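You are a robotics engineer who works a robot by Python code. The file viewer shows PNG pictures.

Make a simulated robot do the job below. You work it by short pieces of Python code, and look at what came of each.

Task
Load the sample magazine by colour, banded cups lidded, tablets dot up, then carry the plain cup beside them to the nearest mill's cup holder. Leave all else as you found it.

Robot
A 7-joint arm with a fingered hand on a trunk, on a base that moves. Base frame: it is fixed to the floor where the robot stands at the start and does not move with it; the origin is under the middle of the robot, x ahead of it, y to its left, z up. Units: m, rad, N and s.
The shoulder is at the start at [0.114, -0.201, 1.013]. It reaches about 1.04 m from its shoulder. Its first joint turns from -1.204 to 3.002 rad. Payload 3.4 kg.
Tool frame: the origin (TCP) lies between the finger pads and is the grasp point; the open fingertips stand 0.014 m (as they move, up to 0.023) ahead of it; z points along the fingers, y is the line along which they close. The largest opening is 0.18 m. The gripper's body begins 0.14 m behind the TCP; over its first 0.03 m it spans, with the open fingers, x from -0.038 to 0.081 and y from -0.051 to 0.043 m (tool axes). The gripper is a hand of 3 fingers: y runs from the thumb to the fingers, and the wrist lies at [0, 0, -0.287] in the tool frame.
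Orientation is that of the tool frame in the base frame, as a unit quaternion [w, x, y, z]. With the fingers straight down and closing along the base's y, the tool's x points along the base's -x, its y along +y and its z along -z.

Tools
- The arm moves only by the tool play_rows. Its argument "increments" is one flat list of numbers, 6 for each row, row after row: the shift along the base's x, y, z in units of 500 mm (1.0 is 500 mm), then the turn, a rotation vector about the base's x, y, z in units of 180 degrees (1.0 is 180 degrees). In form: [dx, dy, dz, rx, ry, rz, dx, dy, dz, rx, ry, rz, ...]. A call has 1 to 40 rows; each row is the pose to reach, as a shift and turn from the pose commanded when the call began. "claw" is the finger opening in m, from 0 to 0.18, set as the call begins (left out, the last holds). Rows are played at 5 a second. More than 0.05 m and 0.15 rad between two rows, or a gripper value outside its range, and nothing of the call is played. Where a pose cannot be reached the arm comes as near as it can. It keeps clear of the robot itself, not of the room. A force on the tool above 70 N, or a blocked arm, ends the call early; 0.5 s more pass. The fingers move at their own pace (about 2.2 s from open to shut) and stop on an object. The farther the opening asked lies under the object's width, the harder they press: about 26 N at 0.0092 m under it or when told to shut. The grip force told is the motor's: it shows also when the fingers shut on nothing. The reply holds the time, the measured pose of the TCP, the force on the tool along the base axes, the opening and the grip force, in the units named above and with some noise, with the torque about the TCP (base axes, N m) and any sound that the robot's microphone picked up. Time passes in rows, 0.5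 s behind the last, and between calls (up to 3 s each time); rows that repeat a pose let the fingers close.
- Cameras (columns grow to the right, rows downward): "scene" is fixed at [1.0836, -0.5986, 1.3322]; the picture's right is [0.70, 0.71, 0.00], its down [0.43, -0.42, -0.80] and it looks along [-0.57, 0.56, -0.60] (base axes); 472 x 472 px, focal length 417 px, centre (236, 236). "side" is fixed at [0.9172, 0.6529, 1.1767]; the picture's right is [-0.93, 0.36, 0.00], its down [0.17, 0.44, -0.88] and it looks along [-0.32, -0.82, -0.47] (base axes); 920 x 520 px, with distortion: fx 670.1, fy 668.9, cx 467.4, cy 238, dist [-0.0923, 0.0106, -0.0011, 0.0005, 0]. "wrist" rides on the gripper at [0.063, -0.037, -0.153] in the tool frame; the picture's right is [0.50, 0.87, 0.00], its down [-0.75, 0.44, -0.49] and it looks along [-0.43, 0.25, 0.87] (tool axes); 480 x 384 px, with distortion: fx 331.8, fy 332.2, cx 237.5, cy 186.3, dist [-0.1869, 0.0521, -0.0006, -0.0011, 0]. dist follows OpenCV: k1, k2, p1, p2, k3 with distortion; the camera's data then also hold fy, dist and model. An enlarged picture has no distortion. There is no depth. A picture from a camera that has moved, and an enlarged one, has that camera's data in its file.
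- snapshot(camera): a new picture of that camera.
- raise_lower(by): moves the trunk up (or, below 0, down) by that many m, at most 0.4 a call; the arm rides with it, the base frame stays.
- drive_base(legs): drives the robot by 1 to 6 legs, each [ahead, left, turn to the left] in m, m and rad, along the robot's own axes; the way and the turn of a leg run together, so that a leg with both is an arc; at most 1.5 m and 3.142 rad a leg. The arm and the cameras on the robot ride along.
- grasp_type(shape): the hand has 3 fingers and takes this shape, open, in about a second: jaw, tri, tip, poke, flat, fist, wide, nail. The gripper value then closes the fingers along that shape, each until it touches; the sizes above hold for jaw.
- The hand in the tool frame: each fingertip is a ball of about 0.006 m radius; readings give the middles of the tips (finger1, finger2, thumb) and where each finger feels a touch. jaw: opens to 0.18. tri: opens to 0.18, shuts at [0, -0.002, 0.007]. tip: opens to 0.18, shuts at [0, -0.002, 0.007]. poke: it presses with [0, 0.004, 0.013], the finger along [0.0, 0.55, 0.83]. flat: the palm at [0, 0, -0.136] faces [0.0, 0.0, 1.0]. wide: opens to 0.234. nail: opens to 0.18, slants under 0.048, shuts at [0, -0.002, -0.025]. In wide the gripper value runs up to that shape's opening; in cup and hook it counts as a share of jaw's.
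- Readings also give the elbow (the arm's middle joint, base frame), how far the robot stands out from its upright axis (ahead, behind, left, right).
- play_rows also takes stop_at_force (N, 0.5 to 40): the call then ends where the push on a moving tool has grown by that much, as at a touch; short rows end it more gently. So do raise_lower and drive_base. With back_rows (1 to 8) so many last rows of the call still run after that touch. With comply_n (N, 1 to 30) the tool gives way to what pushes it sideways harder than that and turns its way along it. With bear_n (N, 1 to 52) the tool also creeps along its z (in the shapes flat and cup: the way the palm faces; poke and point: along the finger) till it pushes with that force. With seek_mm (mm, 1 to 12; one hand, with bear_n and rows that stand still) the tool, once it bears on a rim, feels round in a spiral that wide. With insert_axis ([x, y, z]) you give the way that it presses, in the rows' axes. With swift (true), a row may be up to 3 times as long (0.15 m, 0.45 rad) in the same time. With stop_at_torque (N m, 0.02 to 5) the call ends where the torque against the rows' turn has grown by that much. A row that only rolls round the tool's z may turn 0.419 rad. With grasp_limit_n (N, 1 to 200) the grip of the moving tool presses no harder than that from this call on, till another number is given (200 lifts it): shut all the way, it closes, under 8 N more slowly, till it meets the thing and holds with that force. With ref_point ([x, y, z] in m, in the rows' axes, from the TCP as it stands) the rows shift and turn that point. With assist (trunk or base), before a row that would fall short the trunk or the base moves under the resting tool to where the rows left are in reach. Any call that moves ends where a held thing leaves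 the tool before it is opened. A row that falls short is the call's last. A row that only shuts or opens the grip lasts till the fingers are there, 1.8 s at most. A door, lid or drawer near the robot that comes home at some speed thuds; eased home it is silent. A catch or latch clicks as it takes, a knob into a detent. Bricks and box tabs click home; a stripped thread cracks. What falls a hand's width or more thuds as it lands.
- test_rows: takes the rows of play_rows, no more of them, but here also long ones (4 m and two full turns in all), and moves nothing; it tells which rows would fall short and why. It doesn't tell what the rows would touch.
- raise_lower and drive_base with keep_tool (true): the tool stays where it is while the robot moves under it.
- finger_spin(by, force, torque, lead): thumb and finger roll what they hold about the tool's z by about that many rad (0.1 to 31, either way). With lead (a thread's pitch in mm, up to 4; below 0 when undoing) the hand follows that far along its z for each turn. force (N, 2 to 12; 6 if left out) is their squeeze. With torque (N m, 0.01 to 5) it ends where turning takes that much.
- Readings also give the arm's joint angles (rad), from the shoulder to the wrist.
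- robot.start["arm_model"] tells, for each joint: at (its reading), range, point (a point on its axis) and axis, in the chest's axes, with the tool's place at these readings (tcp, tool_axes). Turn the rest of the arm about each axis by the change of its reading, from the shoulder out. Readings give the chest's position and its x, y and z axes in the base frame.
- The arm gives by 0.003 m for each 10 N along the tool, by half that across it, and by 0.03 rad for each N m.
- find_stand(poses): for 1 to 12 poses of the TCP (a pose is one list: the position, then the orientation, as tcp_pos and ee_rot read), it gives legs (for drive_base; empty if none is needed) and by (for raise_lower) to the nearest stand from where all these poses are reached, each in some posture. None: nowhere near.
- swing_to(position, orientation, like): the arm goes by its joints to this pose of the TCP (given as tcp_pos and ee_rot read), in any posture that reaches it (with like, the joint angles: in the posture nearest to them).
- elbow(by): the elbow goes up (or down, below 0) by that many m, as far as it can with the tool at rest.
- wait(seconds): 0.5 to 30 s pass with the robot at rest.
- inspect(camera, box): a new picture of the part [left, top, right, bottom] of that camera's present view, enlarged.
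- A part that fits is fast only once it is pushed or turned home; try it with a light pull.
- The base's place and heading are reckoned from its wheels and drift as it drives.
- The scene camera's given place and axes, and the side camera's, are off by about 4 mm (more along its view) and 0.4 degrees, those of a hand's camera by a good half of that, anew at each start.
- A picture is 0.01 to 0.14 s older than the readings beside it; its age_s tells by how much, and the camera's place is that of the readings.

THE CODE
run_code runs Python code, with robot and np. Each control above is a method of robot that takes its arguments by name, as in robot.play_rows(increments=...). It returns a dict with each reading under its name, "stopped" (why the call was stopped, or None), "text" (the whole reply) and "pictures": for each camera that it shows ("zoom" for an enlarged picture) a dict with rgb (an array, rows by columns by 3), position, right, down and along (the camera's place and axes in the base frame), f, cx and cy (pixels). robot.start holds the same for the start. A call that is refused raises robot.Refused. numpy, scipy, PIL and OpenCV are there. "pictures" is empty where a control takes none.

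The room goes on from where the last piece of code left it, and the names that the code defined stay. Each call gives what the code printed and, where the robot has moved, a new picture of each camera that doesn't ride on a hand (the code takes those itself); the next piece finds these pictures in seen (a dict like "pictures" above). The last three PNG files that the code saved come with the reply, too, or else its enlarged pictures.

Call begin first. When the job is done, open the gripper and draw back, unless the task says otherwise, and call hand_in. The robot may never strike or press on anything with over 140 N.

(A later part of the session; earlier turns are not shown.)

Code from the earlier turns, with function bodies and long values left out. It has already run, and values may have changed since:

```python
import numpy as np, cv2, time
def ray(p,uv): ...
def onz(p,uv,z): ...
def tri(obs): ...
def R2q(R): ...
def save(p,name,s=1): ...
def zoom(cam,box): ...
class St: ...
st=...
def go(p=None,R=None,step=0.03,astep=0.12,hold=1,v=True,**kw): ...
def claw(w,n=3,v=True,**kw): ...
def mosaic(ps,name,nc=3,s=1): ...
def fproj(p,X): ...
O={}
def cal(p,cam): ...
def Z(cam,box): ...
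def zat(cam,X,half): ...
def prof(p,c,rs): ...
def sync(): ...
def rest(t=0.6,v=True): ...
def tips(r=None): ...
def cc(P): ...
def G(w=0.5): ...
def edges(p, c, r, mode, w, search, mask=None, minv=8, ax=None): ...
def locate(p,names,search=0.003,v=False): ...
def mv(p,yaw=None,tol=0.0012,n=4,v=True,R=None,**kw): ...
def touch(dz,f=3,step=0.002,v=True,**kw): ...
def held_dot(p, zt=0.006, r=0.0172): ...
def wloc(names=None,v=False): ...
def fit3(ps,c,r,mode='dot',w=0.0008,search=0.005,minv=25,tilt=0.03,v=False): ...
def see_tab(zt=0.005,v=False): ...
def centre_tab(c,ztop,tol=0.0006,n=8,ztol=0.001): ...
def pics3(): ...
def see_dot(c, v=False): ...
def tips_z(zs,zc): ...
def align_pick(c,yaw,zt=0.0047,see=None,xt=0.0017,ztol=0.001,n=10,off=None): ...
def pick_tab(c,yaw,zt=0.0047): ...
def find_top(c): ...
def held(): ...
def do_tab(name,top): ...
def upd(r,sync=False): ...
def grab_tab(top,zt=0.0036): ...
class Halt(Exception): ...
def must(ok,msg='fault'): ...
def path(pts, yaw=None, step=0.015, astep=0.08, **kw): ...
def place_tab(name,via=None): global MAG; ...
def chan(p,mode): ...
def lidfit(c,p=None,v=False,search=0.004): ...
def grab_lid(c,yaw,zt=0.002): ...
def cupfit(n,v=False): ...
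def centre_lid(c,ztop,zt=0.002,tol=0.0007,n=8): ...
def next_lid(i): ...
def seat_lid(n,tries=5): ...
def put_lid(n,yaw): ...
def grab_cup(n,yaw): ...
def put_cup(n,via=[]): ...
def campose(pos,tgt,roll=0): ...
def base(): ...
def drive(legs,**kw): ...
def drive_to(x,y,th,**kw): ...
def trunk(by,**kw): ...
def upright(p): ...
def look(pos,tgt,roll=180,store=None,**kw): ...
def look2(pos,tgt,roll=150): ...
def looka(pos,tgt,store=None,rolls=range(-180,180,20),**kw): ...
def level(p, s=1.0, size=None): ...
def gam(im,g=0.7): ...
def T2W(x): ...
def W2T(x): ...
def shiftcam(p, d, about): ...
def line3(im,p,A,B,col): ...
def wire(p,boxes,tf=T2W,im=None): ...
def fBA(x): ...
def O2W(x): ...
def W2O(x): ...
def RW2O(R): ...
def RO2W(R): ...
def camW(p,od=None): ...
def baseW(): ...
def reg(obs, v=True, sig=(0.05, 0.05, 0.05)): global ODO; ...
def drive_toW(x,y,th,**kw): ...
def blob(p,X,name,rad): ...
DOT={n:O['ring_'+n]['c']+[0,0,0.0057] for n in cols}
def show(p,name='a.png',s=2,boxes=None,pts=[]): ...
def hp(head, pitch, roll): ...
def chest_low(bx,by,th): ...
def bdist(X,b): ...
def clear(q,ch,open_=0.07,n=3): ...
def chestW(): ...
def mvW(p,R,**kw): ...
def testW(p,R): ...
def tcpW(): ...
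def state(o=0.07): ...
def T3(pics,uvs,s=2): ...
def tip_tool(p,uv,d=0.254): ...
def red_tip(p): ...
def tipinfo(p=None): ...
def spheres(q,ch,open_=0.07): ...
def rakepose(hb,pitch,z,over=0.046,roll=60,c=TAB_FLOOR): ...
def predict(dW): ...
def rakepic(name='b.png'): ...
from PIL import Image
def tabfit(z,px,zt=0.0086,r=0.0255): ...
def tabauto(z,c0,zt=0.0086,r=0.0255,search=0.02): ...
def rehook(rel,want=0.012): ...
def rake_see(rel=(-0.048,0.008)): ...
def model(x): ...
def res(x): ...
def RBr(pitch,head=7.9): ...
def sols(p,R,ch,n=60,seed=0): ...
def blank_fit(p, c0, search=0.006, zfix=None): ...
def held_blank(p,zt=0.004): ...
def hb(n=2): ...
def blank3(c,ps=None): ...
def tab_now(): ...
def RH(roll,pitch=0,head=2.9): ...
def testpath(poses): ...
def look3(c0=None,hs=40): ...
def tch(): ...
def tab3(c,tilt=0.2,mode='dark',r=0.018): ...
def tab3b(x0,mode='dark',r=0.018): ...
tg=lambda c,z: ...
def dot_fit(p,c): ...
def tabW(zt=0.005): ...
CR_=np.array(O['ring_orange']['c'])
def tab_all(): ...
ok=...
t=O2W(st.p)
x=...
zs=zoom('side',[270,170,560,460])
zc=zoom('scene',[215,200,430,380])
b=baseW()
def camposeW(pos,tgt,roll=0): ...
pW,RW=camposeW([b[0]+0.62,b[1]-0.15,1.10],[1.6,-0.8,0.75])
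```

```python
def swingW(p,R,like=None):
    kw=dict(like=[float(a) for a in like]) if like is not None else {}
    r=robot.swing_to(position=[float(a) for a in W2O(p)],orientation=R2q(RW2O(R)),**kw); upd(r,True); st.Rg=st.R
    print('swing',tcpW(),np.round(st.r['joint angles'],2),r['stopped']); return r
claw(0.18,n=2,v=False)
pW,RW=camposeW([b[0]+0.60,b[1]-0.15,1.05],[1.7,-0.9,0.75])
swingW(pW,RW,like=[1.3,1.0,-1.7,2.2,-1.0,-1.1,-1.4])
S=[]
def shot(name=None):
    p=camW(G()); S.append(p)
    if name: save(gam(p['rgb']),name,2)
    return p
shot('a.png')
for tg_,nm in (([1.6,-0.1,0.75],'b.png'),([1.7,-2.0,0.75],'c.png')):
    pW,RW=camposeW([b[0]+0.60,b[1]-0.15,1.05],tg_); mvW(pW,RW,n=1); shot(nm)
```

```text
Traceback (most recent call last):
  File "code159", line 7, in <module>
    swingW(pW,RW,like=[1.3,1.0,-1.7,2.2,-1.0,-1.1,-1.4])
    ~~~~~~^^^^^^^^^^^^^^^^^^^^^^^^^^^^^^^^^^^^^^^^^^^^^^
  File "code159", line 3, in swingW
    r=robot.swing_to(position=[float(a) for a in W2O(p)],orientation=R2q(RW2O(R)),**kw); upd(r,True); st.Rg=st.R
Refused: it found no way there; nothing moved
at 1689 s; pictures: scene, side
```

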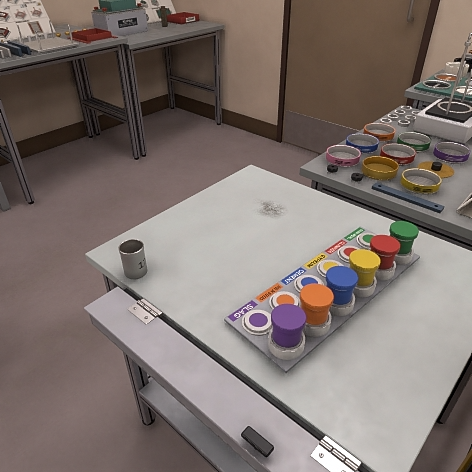

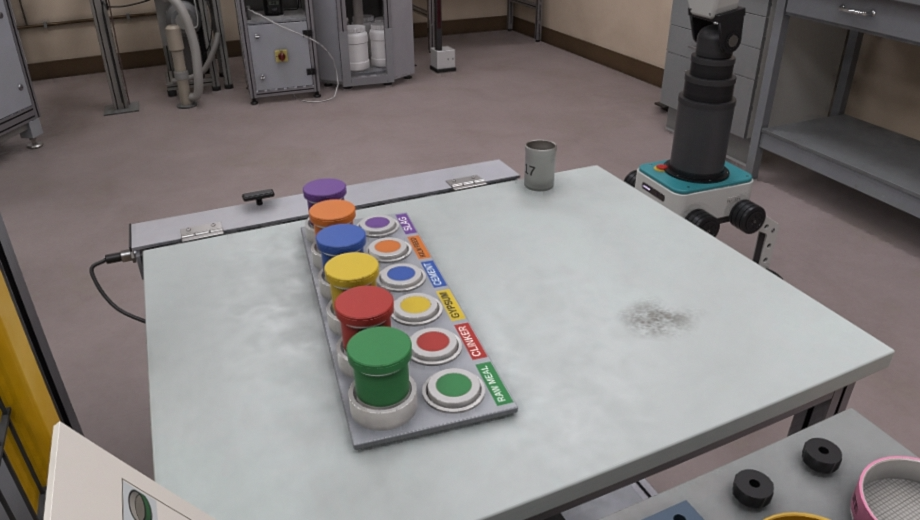

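```python
S=[]
def shot(name=None):
    p=camW(G()); S.append(p)
    if name: save(gam(p['rgb']),name,2)
    return p
try:
    swingW([b[0]+0.66,b[1]-0.22,0.92],hp(0,10,0),like=[1.32,1.22,-1.92,2.26,-0.84,-1.21,-1.9])
except robot.Refused as e:
    print(e); swingW([b[0]+0.66,b[1]-0.22,0.92],hp(0,0,120),like=[1.32,1.22,-1.92,2.26,-0.84,-1.21,2.05]); go(st.p,RW2O(hp(0,0,240)),astep=0.14); go(st.p,RW2O(hp(0,0,350)),astep=0.14)
for tg_,nm in (([1.7,-0.9,0.70],'a.png'),([1.6,-0.1,0.70],'b.png'),([1.7,-2.0,0.70],'c.png')):
    pW,RW=camposeW([b[0]+0.60,b[1]-0.2,1.0],tg_); tx=testW(pW,RW); print(tx)
    if 'every row' in tx: mvW(pW,RW,n=1); print(st.r['joint angles'])
    shot(nm)
```

```text
swing [ 0.2568 -1.0478  0.9194] [ 1.57  1.18 -2.    2.37 -0.43 -1.26 -2.31] None
every row is in reach
t 1695.2 pos [0.1039, -1.1278, 0.9771] dp [ 0.  -0.1  0.2] dR [ 0.004  0.001 -0.003] F [0.3, 1.1, 0.4] T [-0.01, 0.0, -0.02] gap 0.1799 gf 0.0 stop None
[1.484, 0.939, -1.895, 1.833, -0.949, -1.192, -1.915]
every row is in reach
t 1697.4 pos [0.0917, -1.0452, 0.9805] dp [1.2 0.1 0.3] dR [ 0.007 -0.003 -0.002] F [-0.1, -0.2, 0.0] T [-0.01, -0.03, 0.0] gap 0.1799 gf 0.0 stop None
[1.585, 0.979, -1.937, 1.712, -1.482, -0.853, -1.302]
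every row is in reach
t 1701.0 pos [0.061, -1.2262, 0.9846] dp [0.5 1.8 2.6] dR [ 0.004 -0.001 -0.001] F [0.9, 0.3, 0.4] T [-0.02, 0.0, -0.01] gap 0.1799 gf 0.1 stop None
[1.36, 0.778, -1.765, 1.785, -0.689, -1.808, -2.286]
at 1701 s; pictures: scene, side, a.png, b.png, c.png
```

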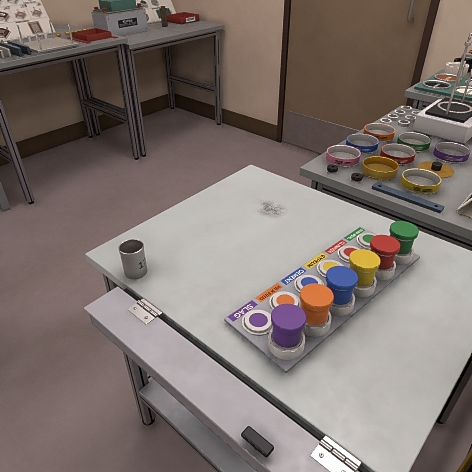

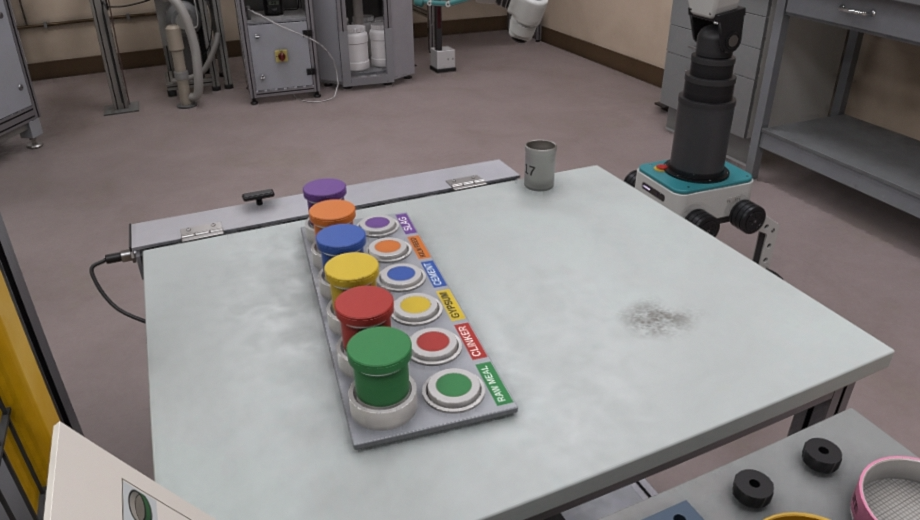

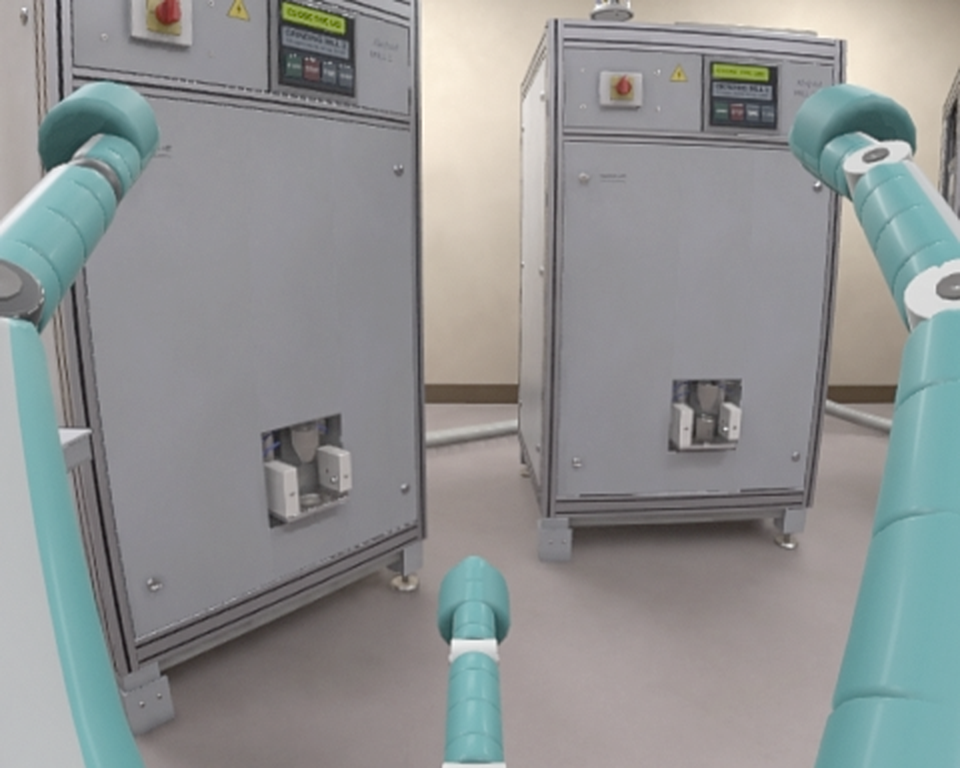

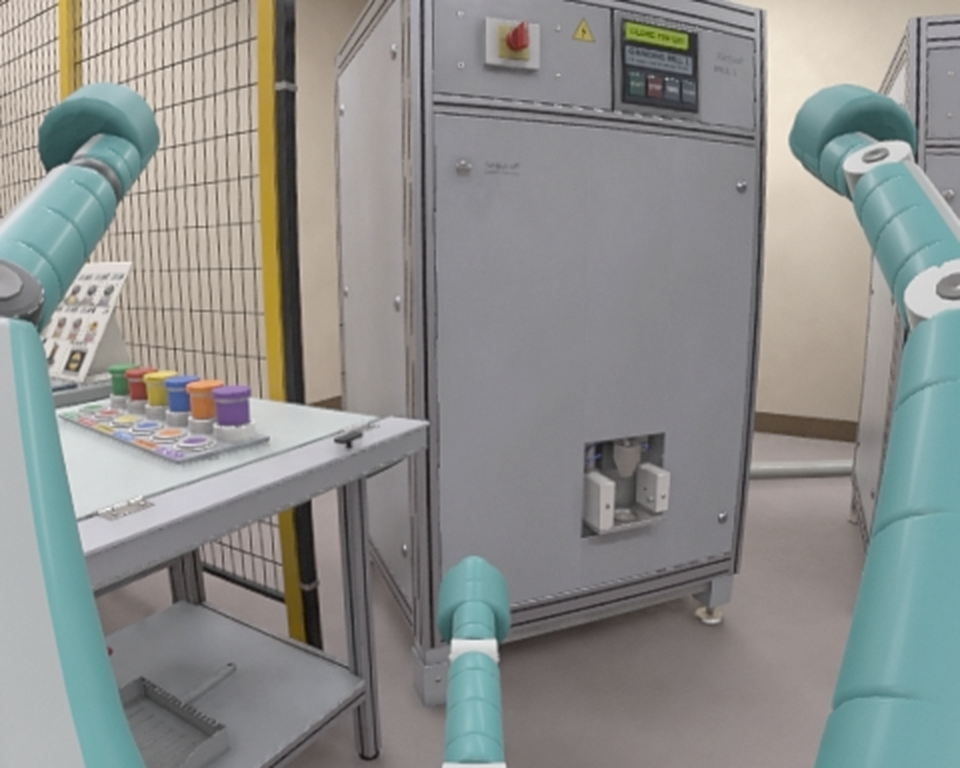

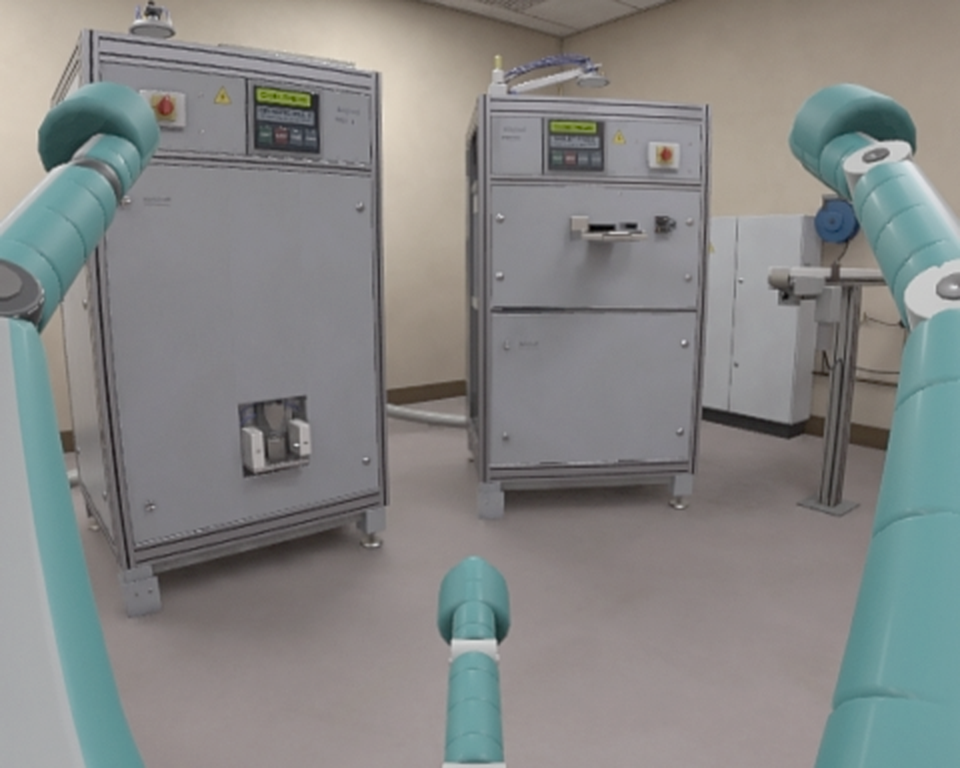

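```python
pW,RW=camposeW([b[0]+0.60,b[1]-0.2,1.0],[1.7,-0.9,0.70]); mvW(pW,RW,n=1); p=shot()
z1=zoom('wrist',[112,195,202,275]); z2=zoom('wrist',[323,180,383,235]); z3=zoom('wrist',[125,0,215,65])
save(gam(z1['rgb']),'a.png',2); save(gam(z2['rgb']),'b.png',2); save(gam(z3['rgb']),'c.png',2)
print('feet',onz(S[0],(405/2,586/2),0.0),onz(S[0],(150/2,730/2),0.0),onz(S[1],(710/2,620/2),0),onz(S[1],(432/2,705/2),0))
print('mill1 feet',onz(S[0],(555/2,560/2),0),onz(S[0],(787/2,546/2),0))
print('table FR rear foot',onz(S[1],(368/2,757/2),0),T2W([0.737,-0.571,0]))
print('holder',tri([(S[0],(310/2,500/2)),(S[1],(625/2,515/2))]))
```

```text
t 1703.6 pos [0.1037, -1.1274, 0.9771] dp [-0.2  0.3  0.2] dR [ 0.007 -0.003 -0.004] F [0.5, -1.1, -0.4] T [0.01, -0.01, 0.01] gap 0.1799 gf 0.0 stop None
feet [ 1.929  -0.6741  0.    ] [ 1.2318 -0.2471  0.    ] [ 1.9244 -0.6797  0.    ] [ 1.2219 -0.2287  0.    ]
mill1 feet [ 2.1315 -1.1207  0.    ] [ 2.2464 -1.9183 -0.    ]
table FR rear foot [ 1.0082 -0.2236  0.    ] [ 1.0235 -0.254   0.    ]
holder (array([ 0.293 , -0.9938,  0.9582]), array([0., 0.]))
at 1704 s; pictures: scene, side, a.png, b.png, c.png
```

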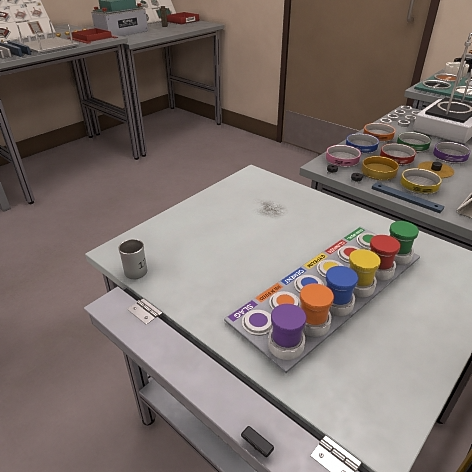

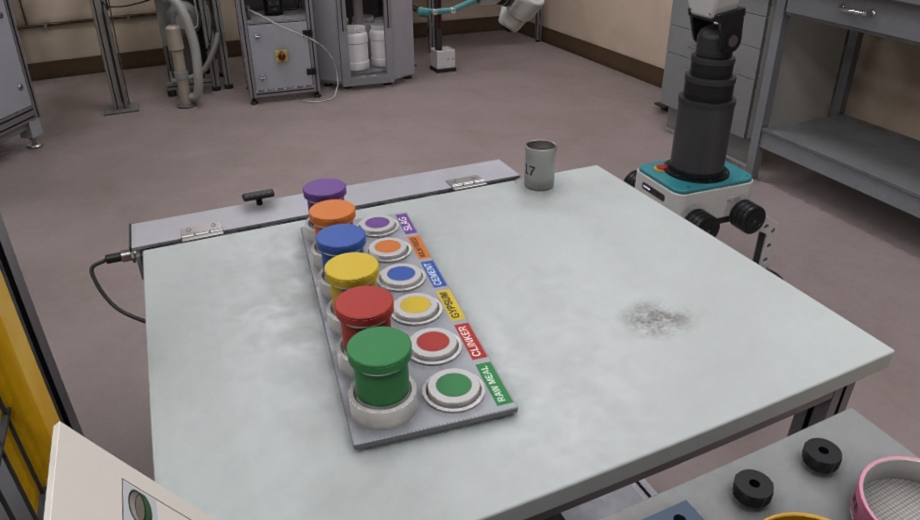

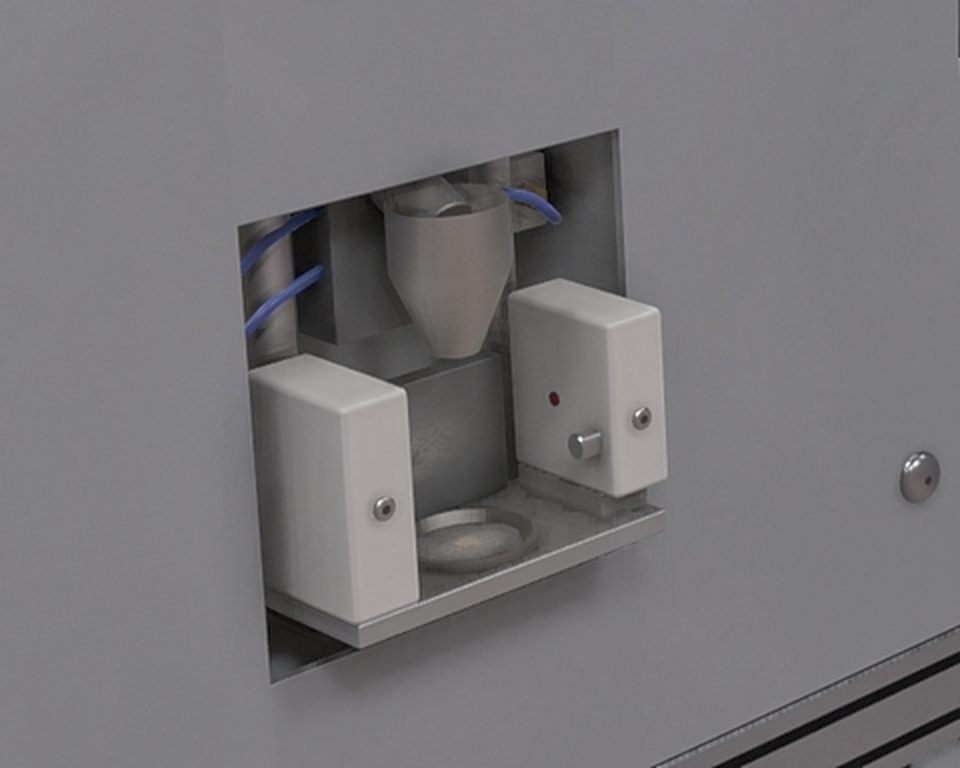

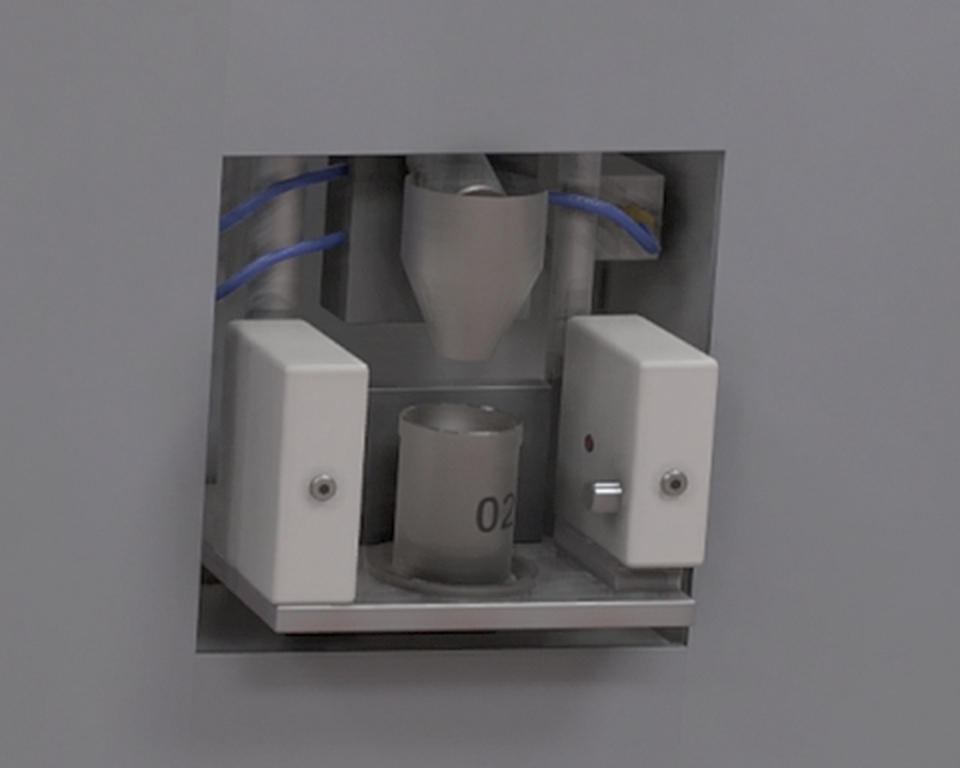

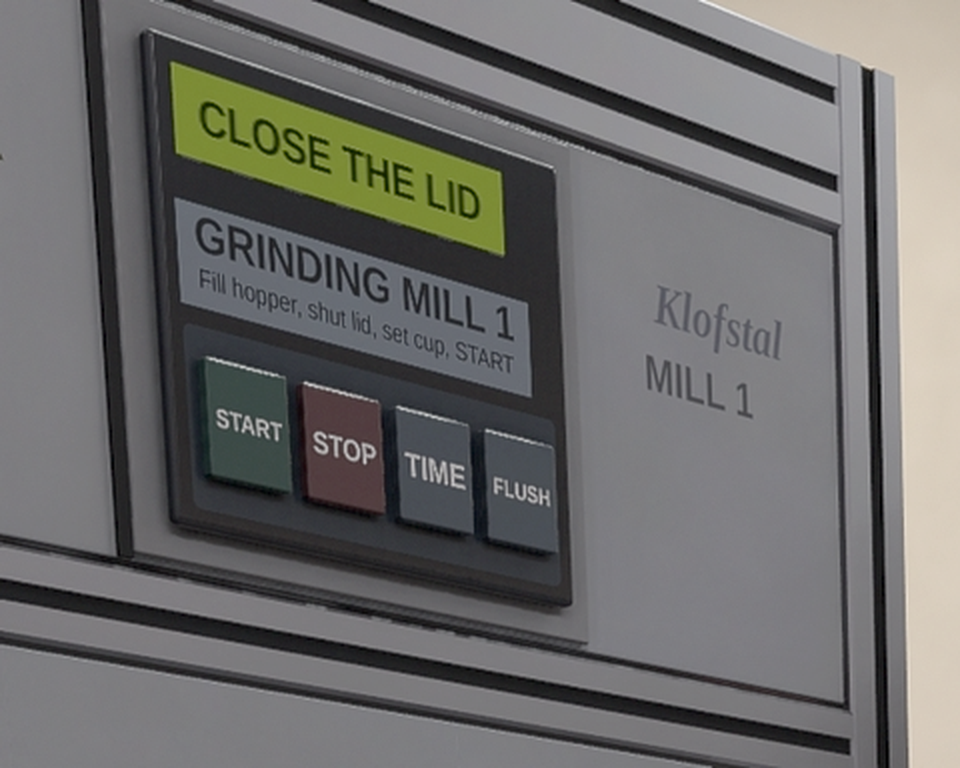

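```python
TH_M=np.radians(57.9)
drive_toW(0.85,-1.33,0.0); drive_toW(0.85,-1.33,TH_M); print(baseW(),tcpW())
r=trunk(-0.2); state(0.18)
b=baseW(); FW=np.array([np.cos(TH_M),np.sin(TH_M),0]); LF=np.array([-FW[1],FW[0],0]); H0=np.array([1.62,-0.52,0.40])
pW,RW=camposeW(np.r_[b[:2],0]+FW*0.55-LF*0.2+[0,0,0.62],H0); tx=testW(pW,RW); print(pW,tx)
if 'every row' in tx: mvW(pW,RW,n=1); print(st.r['joint angles'])
M=[shot('a.png')]
```

```text
base [0.4969, -1.4898, -0.154] tcp [1.2255, -1.7958, 0.9792] None []
base [0.5305, -1.5205, 0.798] tcp [1.197, -1.104, 0.9792] None []
[ 0.8506 -1.33    0.9649] [ 1.4386 -0.8085  0.9792]
trunk [-0.005, 0.538] [0.6512, -1.4052, 0.8988] [0.5819, 0.5989, -0.5502] tcp [1.1974, -1.1078, 0.7784] None False
tcpW [ 1.4396 -0.8122  0.7784] q [ 1.02  0.99 -1.01  2.12 -1.15 -0.99 -2.28] clear [(0.567, 'm_top', 'finger'), (0.582, 'floor', 'lump'), (0.593, 'm_apron', 'finger')]
[ 1.401  -0.8397  0.5663] every row is in reach
t 1721.7 pos [1.1544, -1.1298, 0.5663] dp [-0.3 -1.3  0. ] dR [-0.    -0.001 -0.004] F [0.2, 0.2, 0.0] T [0.0, 0.02, -0.01] gap 0.1799 gf 0.0 stop None
[0.796, 0.841, -1.133, 1.878, -1.354, -1.112, -2.147]
at 1722 s; pictures: scene, side, a.png
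```

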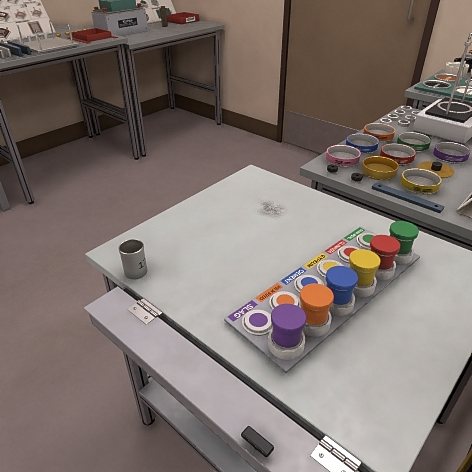

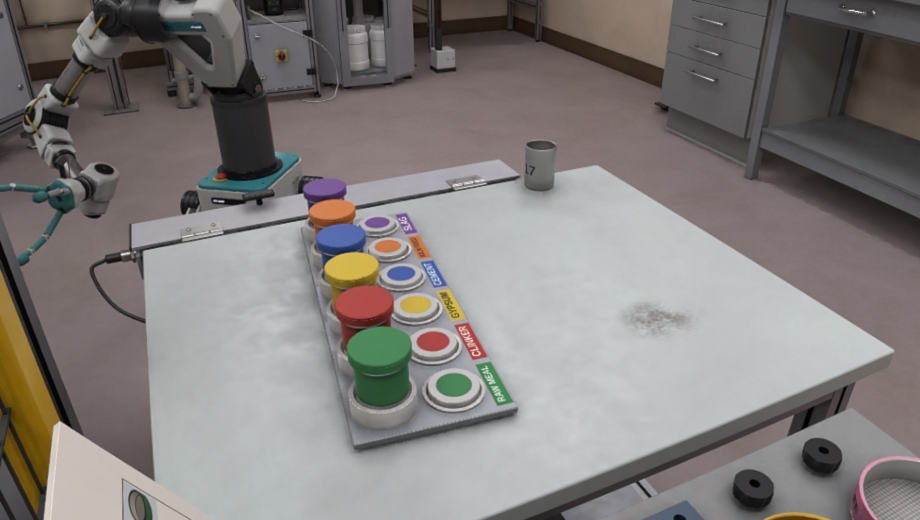

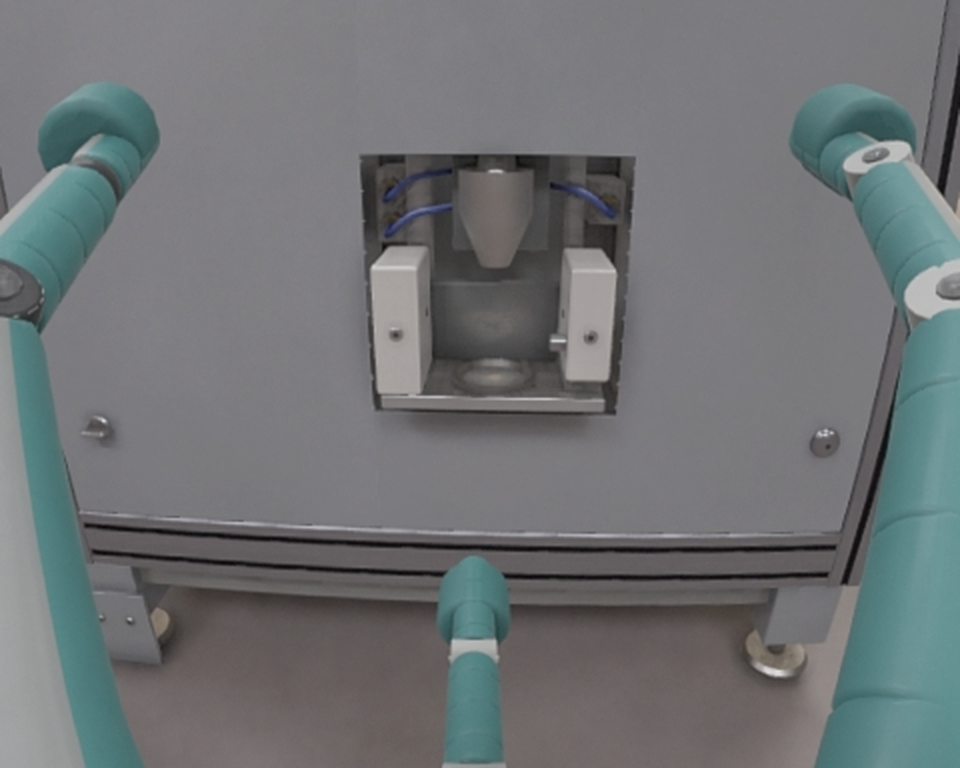

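```python
def niche_shot(pos,tgt,half=78):
    pW,RW=camposeW(pos,tgt); tx=testW(pW,RW)
    if 'every row' not in tx: print(tx); return None
    mvW(pW,RW,n=1,v=False); rest(0.5,v=False); p=G(); u=fproj(camW(p),np.array(tgt))
    z=cal(zoom('wrist',[u[0]-half*1.25,u[1]-half,u[0]+half*1.25,u[1]+half]),'wrist'); z['tp']=p['tp']; z['tR']=p['tR']; return camW(z)
H0=onz(M[0],(497/2,290/2),0.465) ; print(H0,onz(M[0],(775/2,662/2),0.005))
H0=np.array([1.64,-0.53,0.455])
c0=np.r_[b[:2],0]+FW*0.55-LF*0.2
NS=[niche_shot(c0+LF*0.17+[0,0,0.60],H0),niche_shot(c0-LF*0.19+[0,0,0.60],H0),niche_shot(c0+FW*0.08+[0,0,0.80],H0)]
for z,nm in zip(NS,'abc'):
    if z is not None: save(gam(z['rgb']),nm+'.png',2)
```

```text
[ 1.6595 -0.4997  0.465 ] [ 1.9383 -0.7132  0.005 ]
at 1732 s; pictures: scene, side, a.png, b.png, c.png
```

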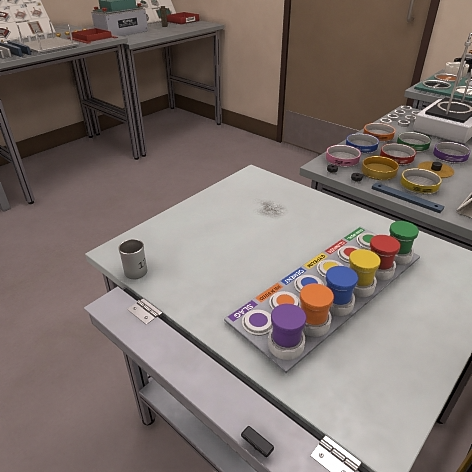

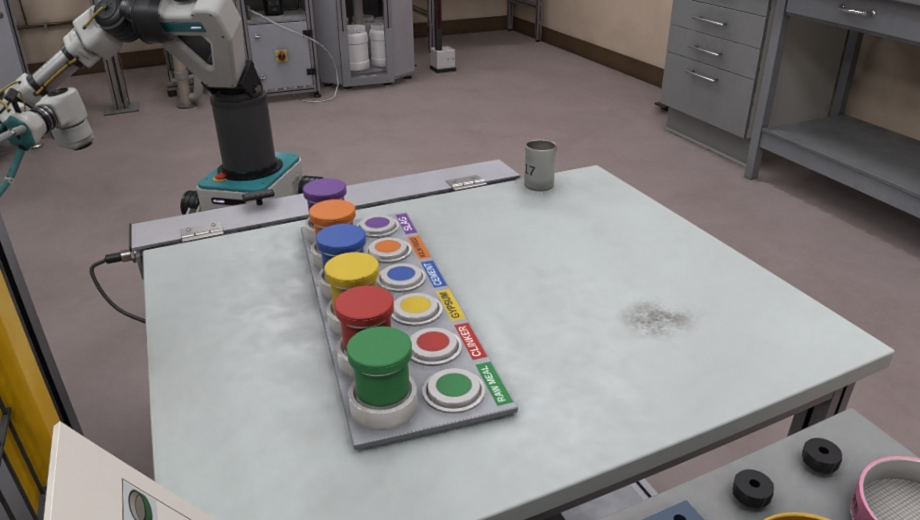

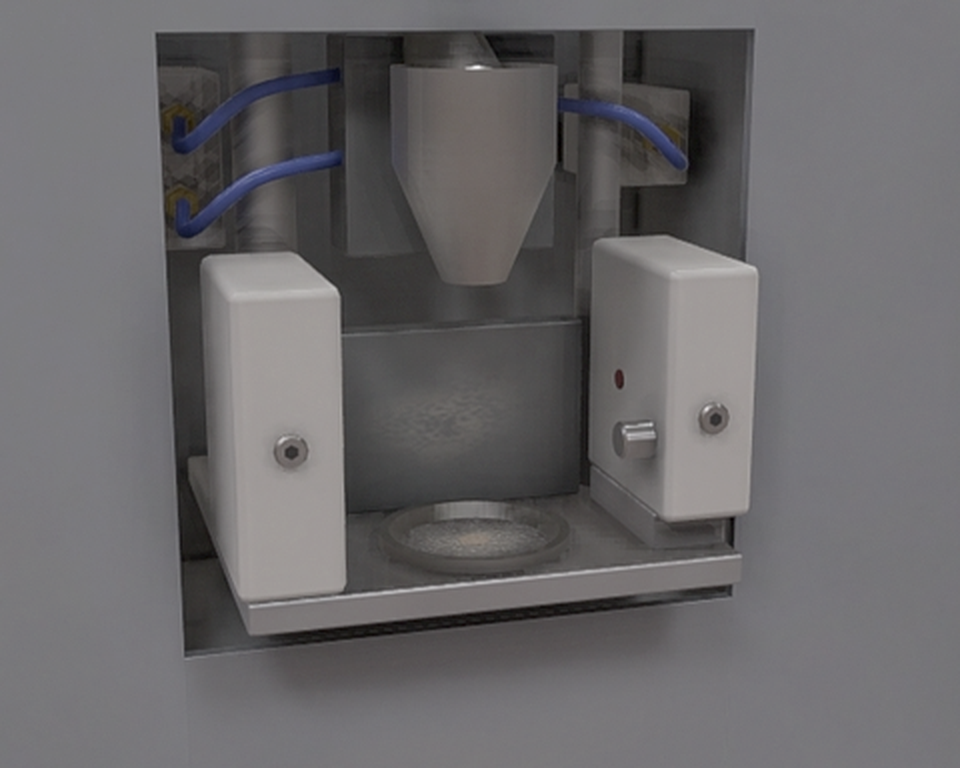

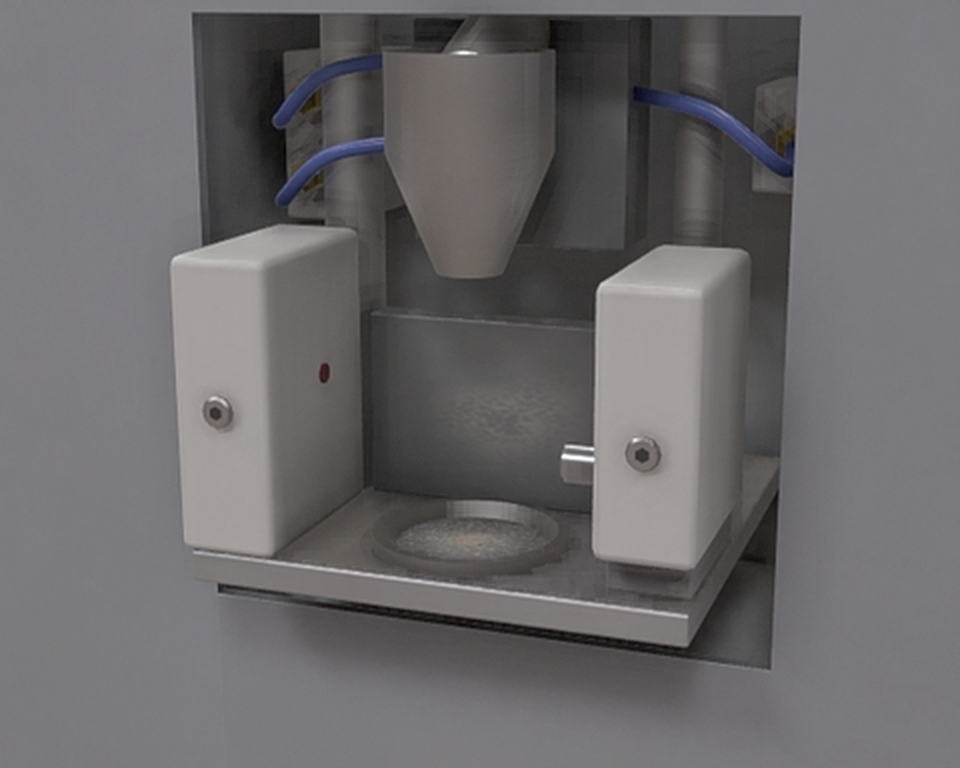

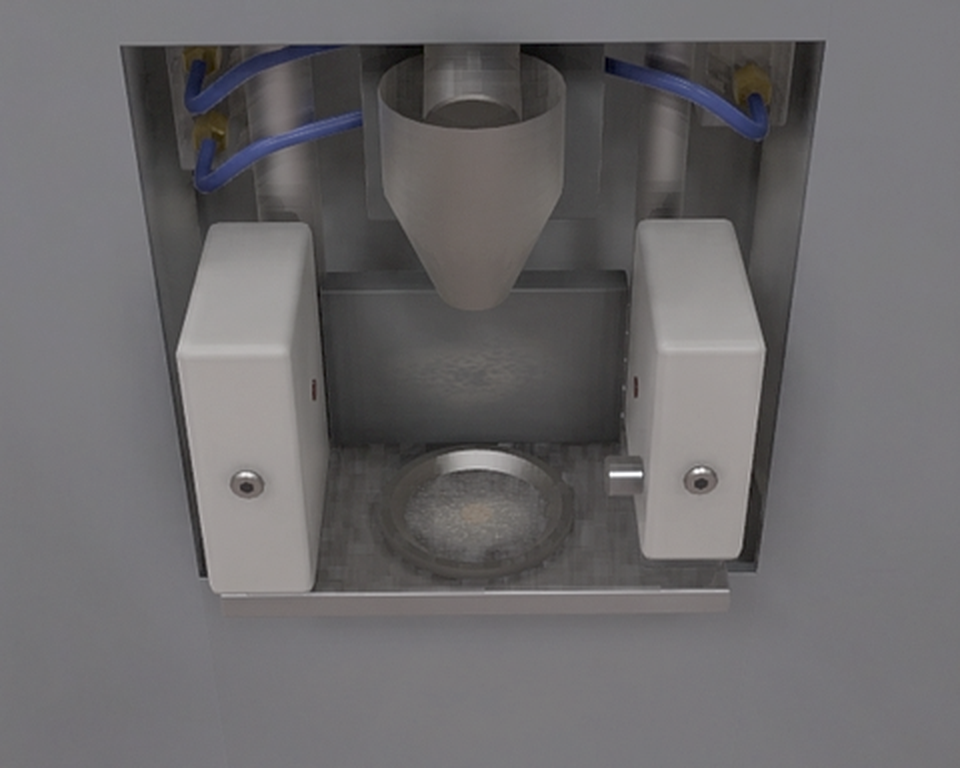

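```python
PX=dict(
 nTL=[(156,32),(192,13),(121,46)], nTR=[(755,29),(801,16),(825,41)], nBL=[(185,656),(217,593),(199,578)], nBR=[(732,597),(770,668),(757,572)],
 scrL=[(291,452),(216,413),(247,485)], scrR=[(715,418),(642,455),(701,481)],
 shFL=[(250,603),(194,551),(221,594)], shFR=[(741,554),(688,616),(729,590)],
 spot=[(476,539),(470,541),(478,511)], ringtop=[(476,533),(470,533),(478,508)],
 redR=[(619,379),None,(636,386)], redL=[None,(324,373),(314,390)],
 pin=[(622,440),(563,464),(609,475)], funnel=[(474,281),(470,273),(476,297)],
 LtopIn=[(341,291),(267,263),(291,352)], RtopIn=[(671,272),(597,288),(656,349)], RbotIn=[(665,521),(594,560),(643,558)],
 backL=[None,(372,316),(324,291)], backR=[(579,323),None,(626,289)], funtop=[(474,66),(469,51),(472,90)])
NP={}
for k,v in PX.items():
    X,e=tri([(z,np.array(u)/2) for z,u in zip(NS,v) if u is not None]); NP[k]=X; print(k,X,(e*1000).round(1))
l=(NP['nTL']+NP['nBL']+NP['shFL']+NP['scrL']-NP['nTR']-NP['nBR']-NP['shFR']-NP['scrR']); l[2]=0; l/=np.linalg.norm(l)
LF=l; FW=np.array([l[1],-l[0],0]); TH_M=np.arctan2(FW[1],FW[0]); print('heading',np.degrees(TH_M))
MO=NP['spot'].copy(); MR=np.c_[FW,LF,[0,0,1]]
W2M=lambda X:(np.array(X)-MO)@MR; M2W=lambda x:np.array(x,float)@MR.T+MO
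for k in NP: print(k,(W2M(NP[k])*1000).round(1))
```

```text
nTL [ 1.5503 -0.4575  0.5876] [0.6 0.4 0.5]
nTR [ 1.7298 -0.594   0.5875] [0.2 0.2 0.1]
nBL [ 1.5499 -0.4573  0.3569] [0.3 0.4 0.2]
nBR [ 1.7299 -0.5936  0.357 ] [0.5 0.5 0.4]
scrL [ 1.5445 -0.5207  0.4497] [0.1 0.4 0.5]
scrR [ 1.6684 -0.6153  0.45  ] [0.1 0.5 0.4]
shFL [ 1.5356 -0.5075  0.3943] [0.6 0.4 0.2]
shFR [ 1.6839 -0.6202  0.3941] [0.2 0.2 0. ]
spot [ 1.6365 -0.5299  0.395 ] [0.2 0.9 0.9]
ringtop [ 1.6359 -0.5307  0.3979] [0.3 0.4 0.6]
redR [ 1.6841 -0.5645  0.4545] [0.1 0.1]
redL [ 1.5891 -0.4946  0.4549] [0.2 0.2]
pin [ 1.653  -0.5851  0.4401] [0.2 1.3 1.1]
funnel [ 1.6355 -0.5311  0.4965] [0.9 0.4 1. ]
LtopIn [ 1.5623 -0.5293  0.5034] [0.3 0.8 0.7]
RtopIn [ 1.6565 -0.602   0.5035] [0.8 0.7 0.4]
RbotIn [ 1.6577 -0.6014  0.4104] [0.4 0.6 0.4]
backL [ 1.6169 -0.4592  0.4685] [0.7 0.7]
backR [ 1.7103 -0.5286  0.4683] [0.2 0.2]
funtop [ 1.6356 -0.5307  0.575 ] [0.6 0.2 0.5]
heading 52.75455044432687
nTL [  5.5 112.4 192.6]
nTR [   5.4 -113.1  192.5]
nBL [  5.4 112.9 -38. ]
nBR [   5.9 -112.9  -37.9]
scrL [-48.3  78.8  54.7]
scrR [-48.6 -77.1  55. ]
shFL [-43.2  93.8  -0.7]
shFR [-43.2 -92.4  -0.9]
spot [0. 0. 0.]
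ringtop [-0.9 -0.   2.9]
redR [  1.3 -58.9  59.6]
redL [-0.5 59.1 59.9]
pin [-33.9 -46.6  45.1]
funnel [ -1.5   0.  101.5]
LtopIn [-44.4  59.4 108.5]
RtopIn [-45.3 -59.5 108.5]
RbotIn [-44.1 -60.1  15.5]
backL [44.5 58.4 73.6]
backR [ 45.8 -58.   73.3]
funtop [ -1.2   0.2 180. ]
at 1732 s; pictures: none, as the robot has not moved
```

```python
pz=G(); P=pz['tR'].inv().apply(pz['position']-pz['tp']); d1=np.array([0.866,0.5,0]); n1=np.array([0.5,-0.866,0])
def onfinger(uv,off):
    v=pz['tR'].inv().apply(ray(pz,np.array(uv)/2)); X=P+v*(off-P@n1)/(v@n1); return np.array([X@d1,X[2]])
for g,k1,k2 in [(0.0247,(651,246),(817,313)),(0.0466,(690,231),(860,303)),(0.052,(700,230),(868,301)),(0.0659,(726,218),(893,298)),(0.0998,(787,194),(945,290)),(0.18,(875,155),(958,285))]:
    a=onfinger(k1,0.0065); b_=onfinger(k2,0.0085); t=np.array([g/2+0.006,0.007])
    print(g,a,b_,'lens',np.linalg.norm(t-a).round(4),np.linalg.norm(a-b_).round(4),np.linalg.norm(b_-[0.035,-0.136]).round(4))
z=NS[2]
print('ring outer',[(W2M(onz(z,np.array(u)/2,MO[2]+0.005))*1000).round(1) for u in [(383,508),(574,508),(478,444),(478,570)]])
print('ring inner',[(W2M(onz(z,np.array(u)/2,MO[2]+0.005))*1000).round(1) for u in [(402,508),(557,508),(478,452),(478,557)]])
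print('ring inner bottom',(W2M(onz(z,np.array((478,471))/2,MO[2]))*1000).round(1))
Image.fromarray(gam(z['rgb'])[210:300,180:300]).resize((1080,810),Image.BICUBIC).save('a.png')
```

```text
0.0247 [ 0.0474 -0.021 ] [ 0.0604 -0.0734] lens 0.0403 0.0539 0.0676
0.0466 [ 0.0557 -0.0233] [ 0.0658 -0.0758] lens 0.0402 0.0534 0.0676
0.052 [ 0.0574 -0.0252] [ 0.0668 -0.0762] lens 0.041 0.0519 0.0677
0.0659 [ 0.0631 -0.0258] [ 0.0695 -0.0782] lens 0.0407 0.0528 0.0673
0.0998 [ 0.0755 -0.0288] [ 0.075  -0.0817] lens 0.0408 0.0529 0.0674
0.18 [ 0.0939 -0.0312] [ 0.0767 -0.082 ] lens 0.0382 0.0537 0.0682
ring outer [array([-2.4, 36. ,  5. ]), array([ -3.4, -37.5,   5. ]), array([36.9, -0.6,  5. ]), array([-37.8,  -0.5,   5. ])]
ring inner [array([-2.5, 28.7,  5. ]), array([ -3.3, -30.9,   5. ]), array([31.7, -0.6,  5. ]), array([-30.7,  -0.5,   5. ])]
ring inner bottom [25.7 -0.6  0. ]
at 1732 s; pictures: scene, side, a.png
```

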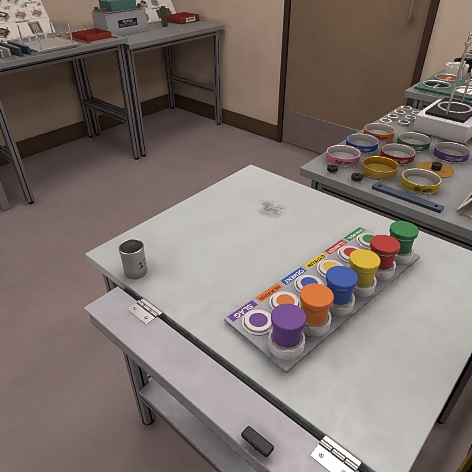

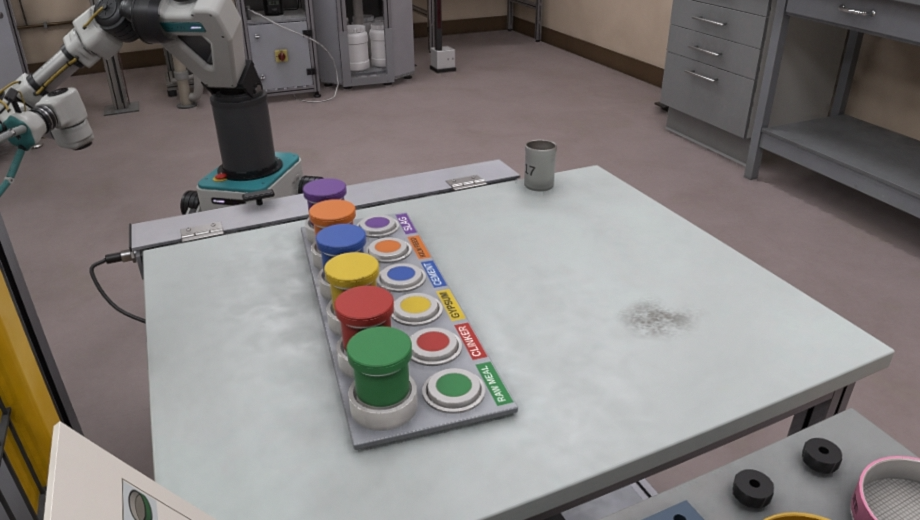

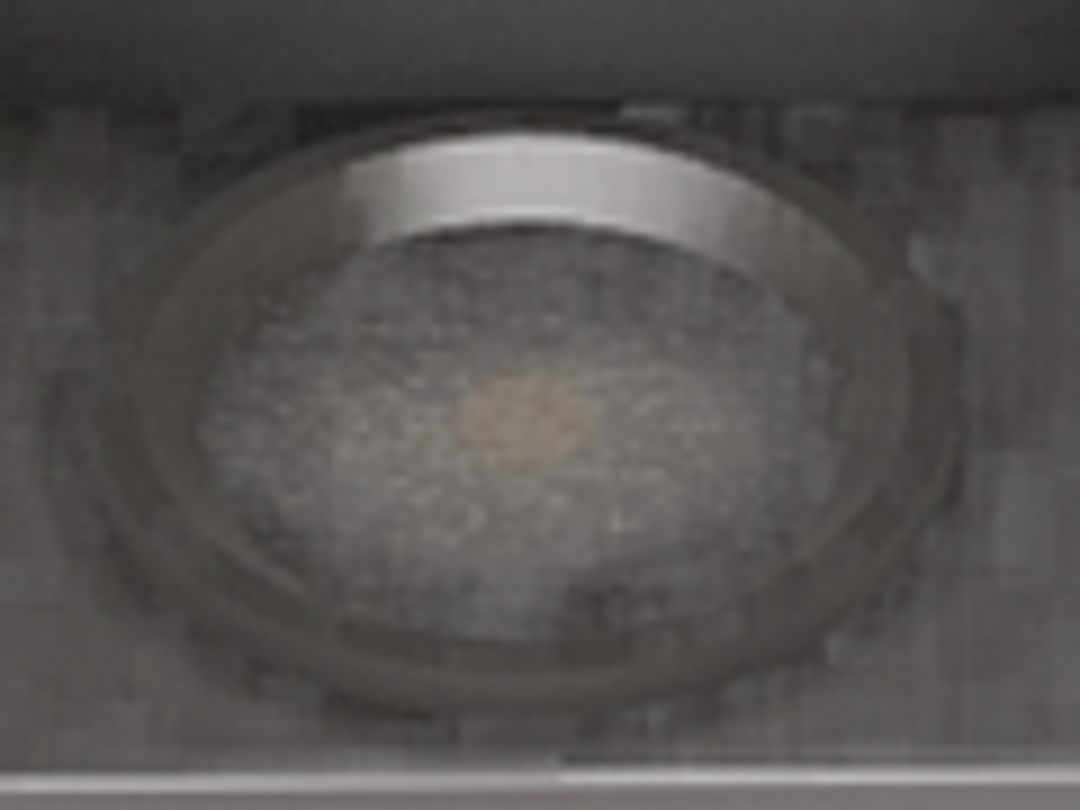

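```python
ims=[]
for sh in ('jaw','tri','tip','nail'):
    r=robot.grasp_type(shape=sh); upd(r); claw(0.056,n=12,v=False); p=G(); ims.append(gam(p['rgb'])); print(sh,st.r['finger_gap'],st.r['fingertips'])
r=robot.grasp_type(shape='jaw'); upd(r)
mosaic(ims,'a.png',2)
```

```text
jaw 0.0555 [[0.0289, 0.0171, 0.007], [-0.0288, 0.0175, 0.0072], [0.0002, -0.034, 0.0068]]
tri 0.0566 [[0.0299, 0.0167, 0.0076], [-0.0298, 0.0175, 0.0074], [0.0003, -0.0334, 0.0072]]
tip 0.0556 [[0.0287, 0.0171, 0.0074], [-0.0287, 0.0176, 0.0081], [0.0005, -0.0349, 0.007]]
nail 0.0559 [[0.0294, 0.0164, -0.014], [-0.0305, 0.0167, -0.0139], [-0.0006, -0.0331, -0.0141]]
at 1756 s; pictures: scene, side, a.png
```

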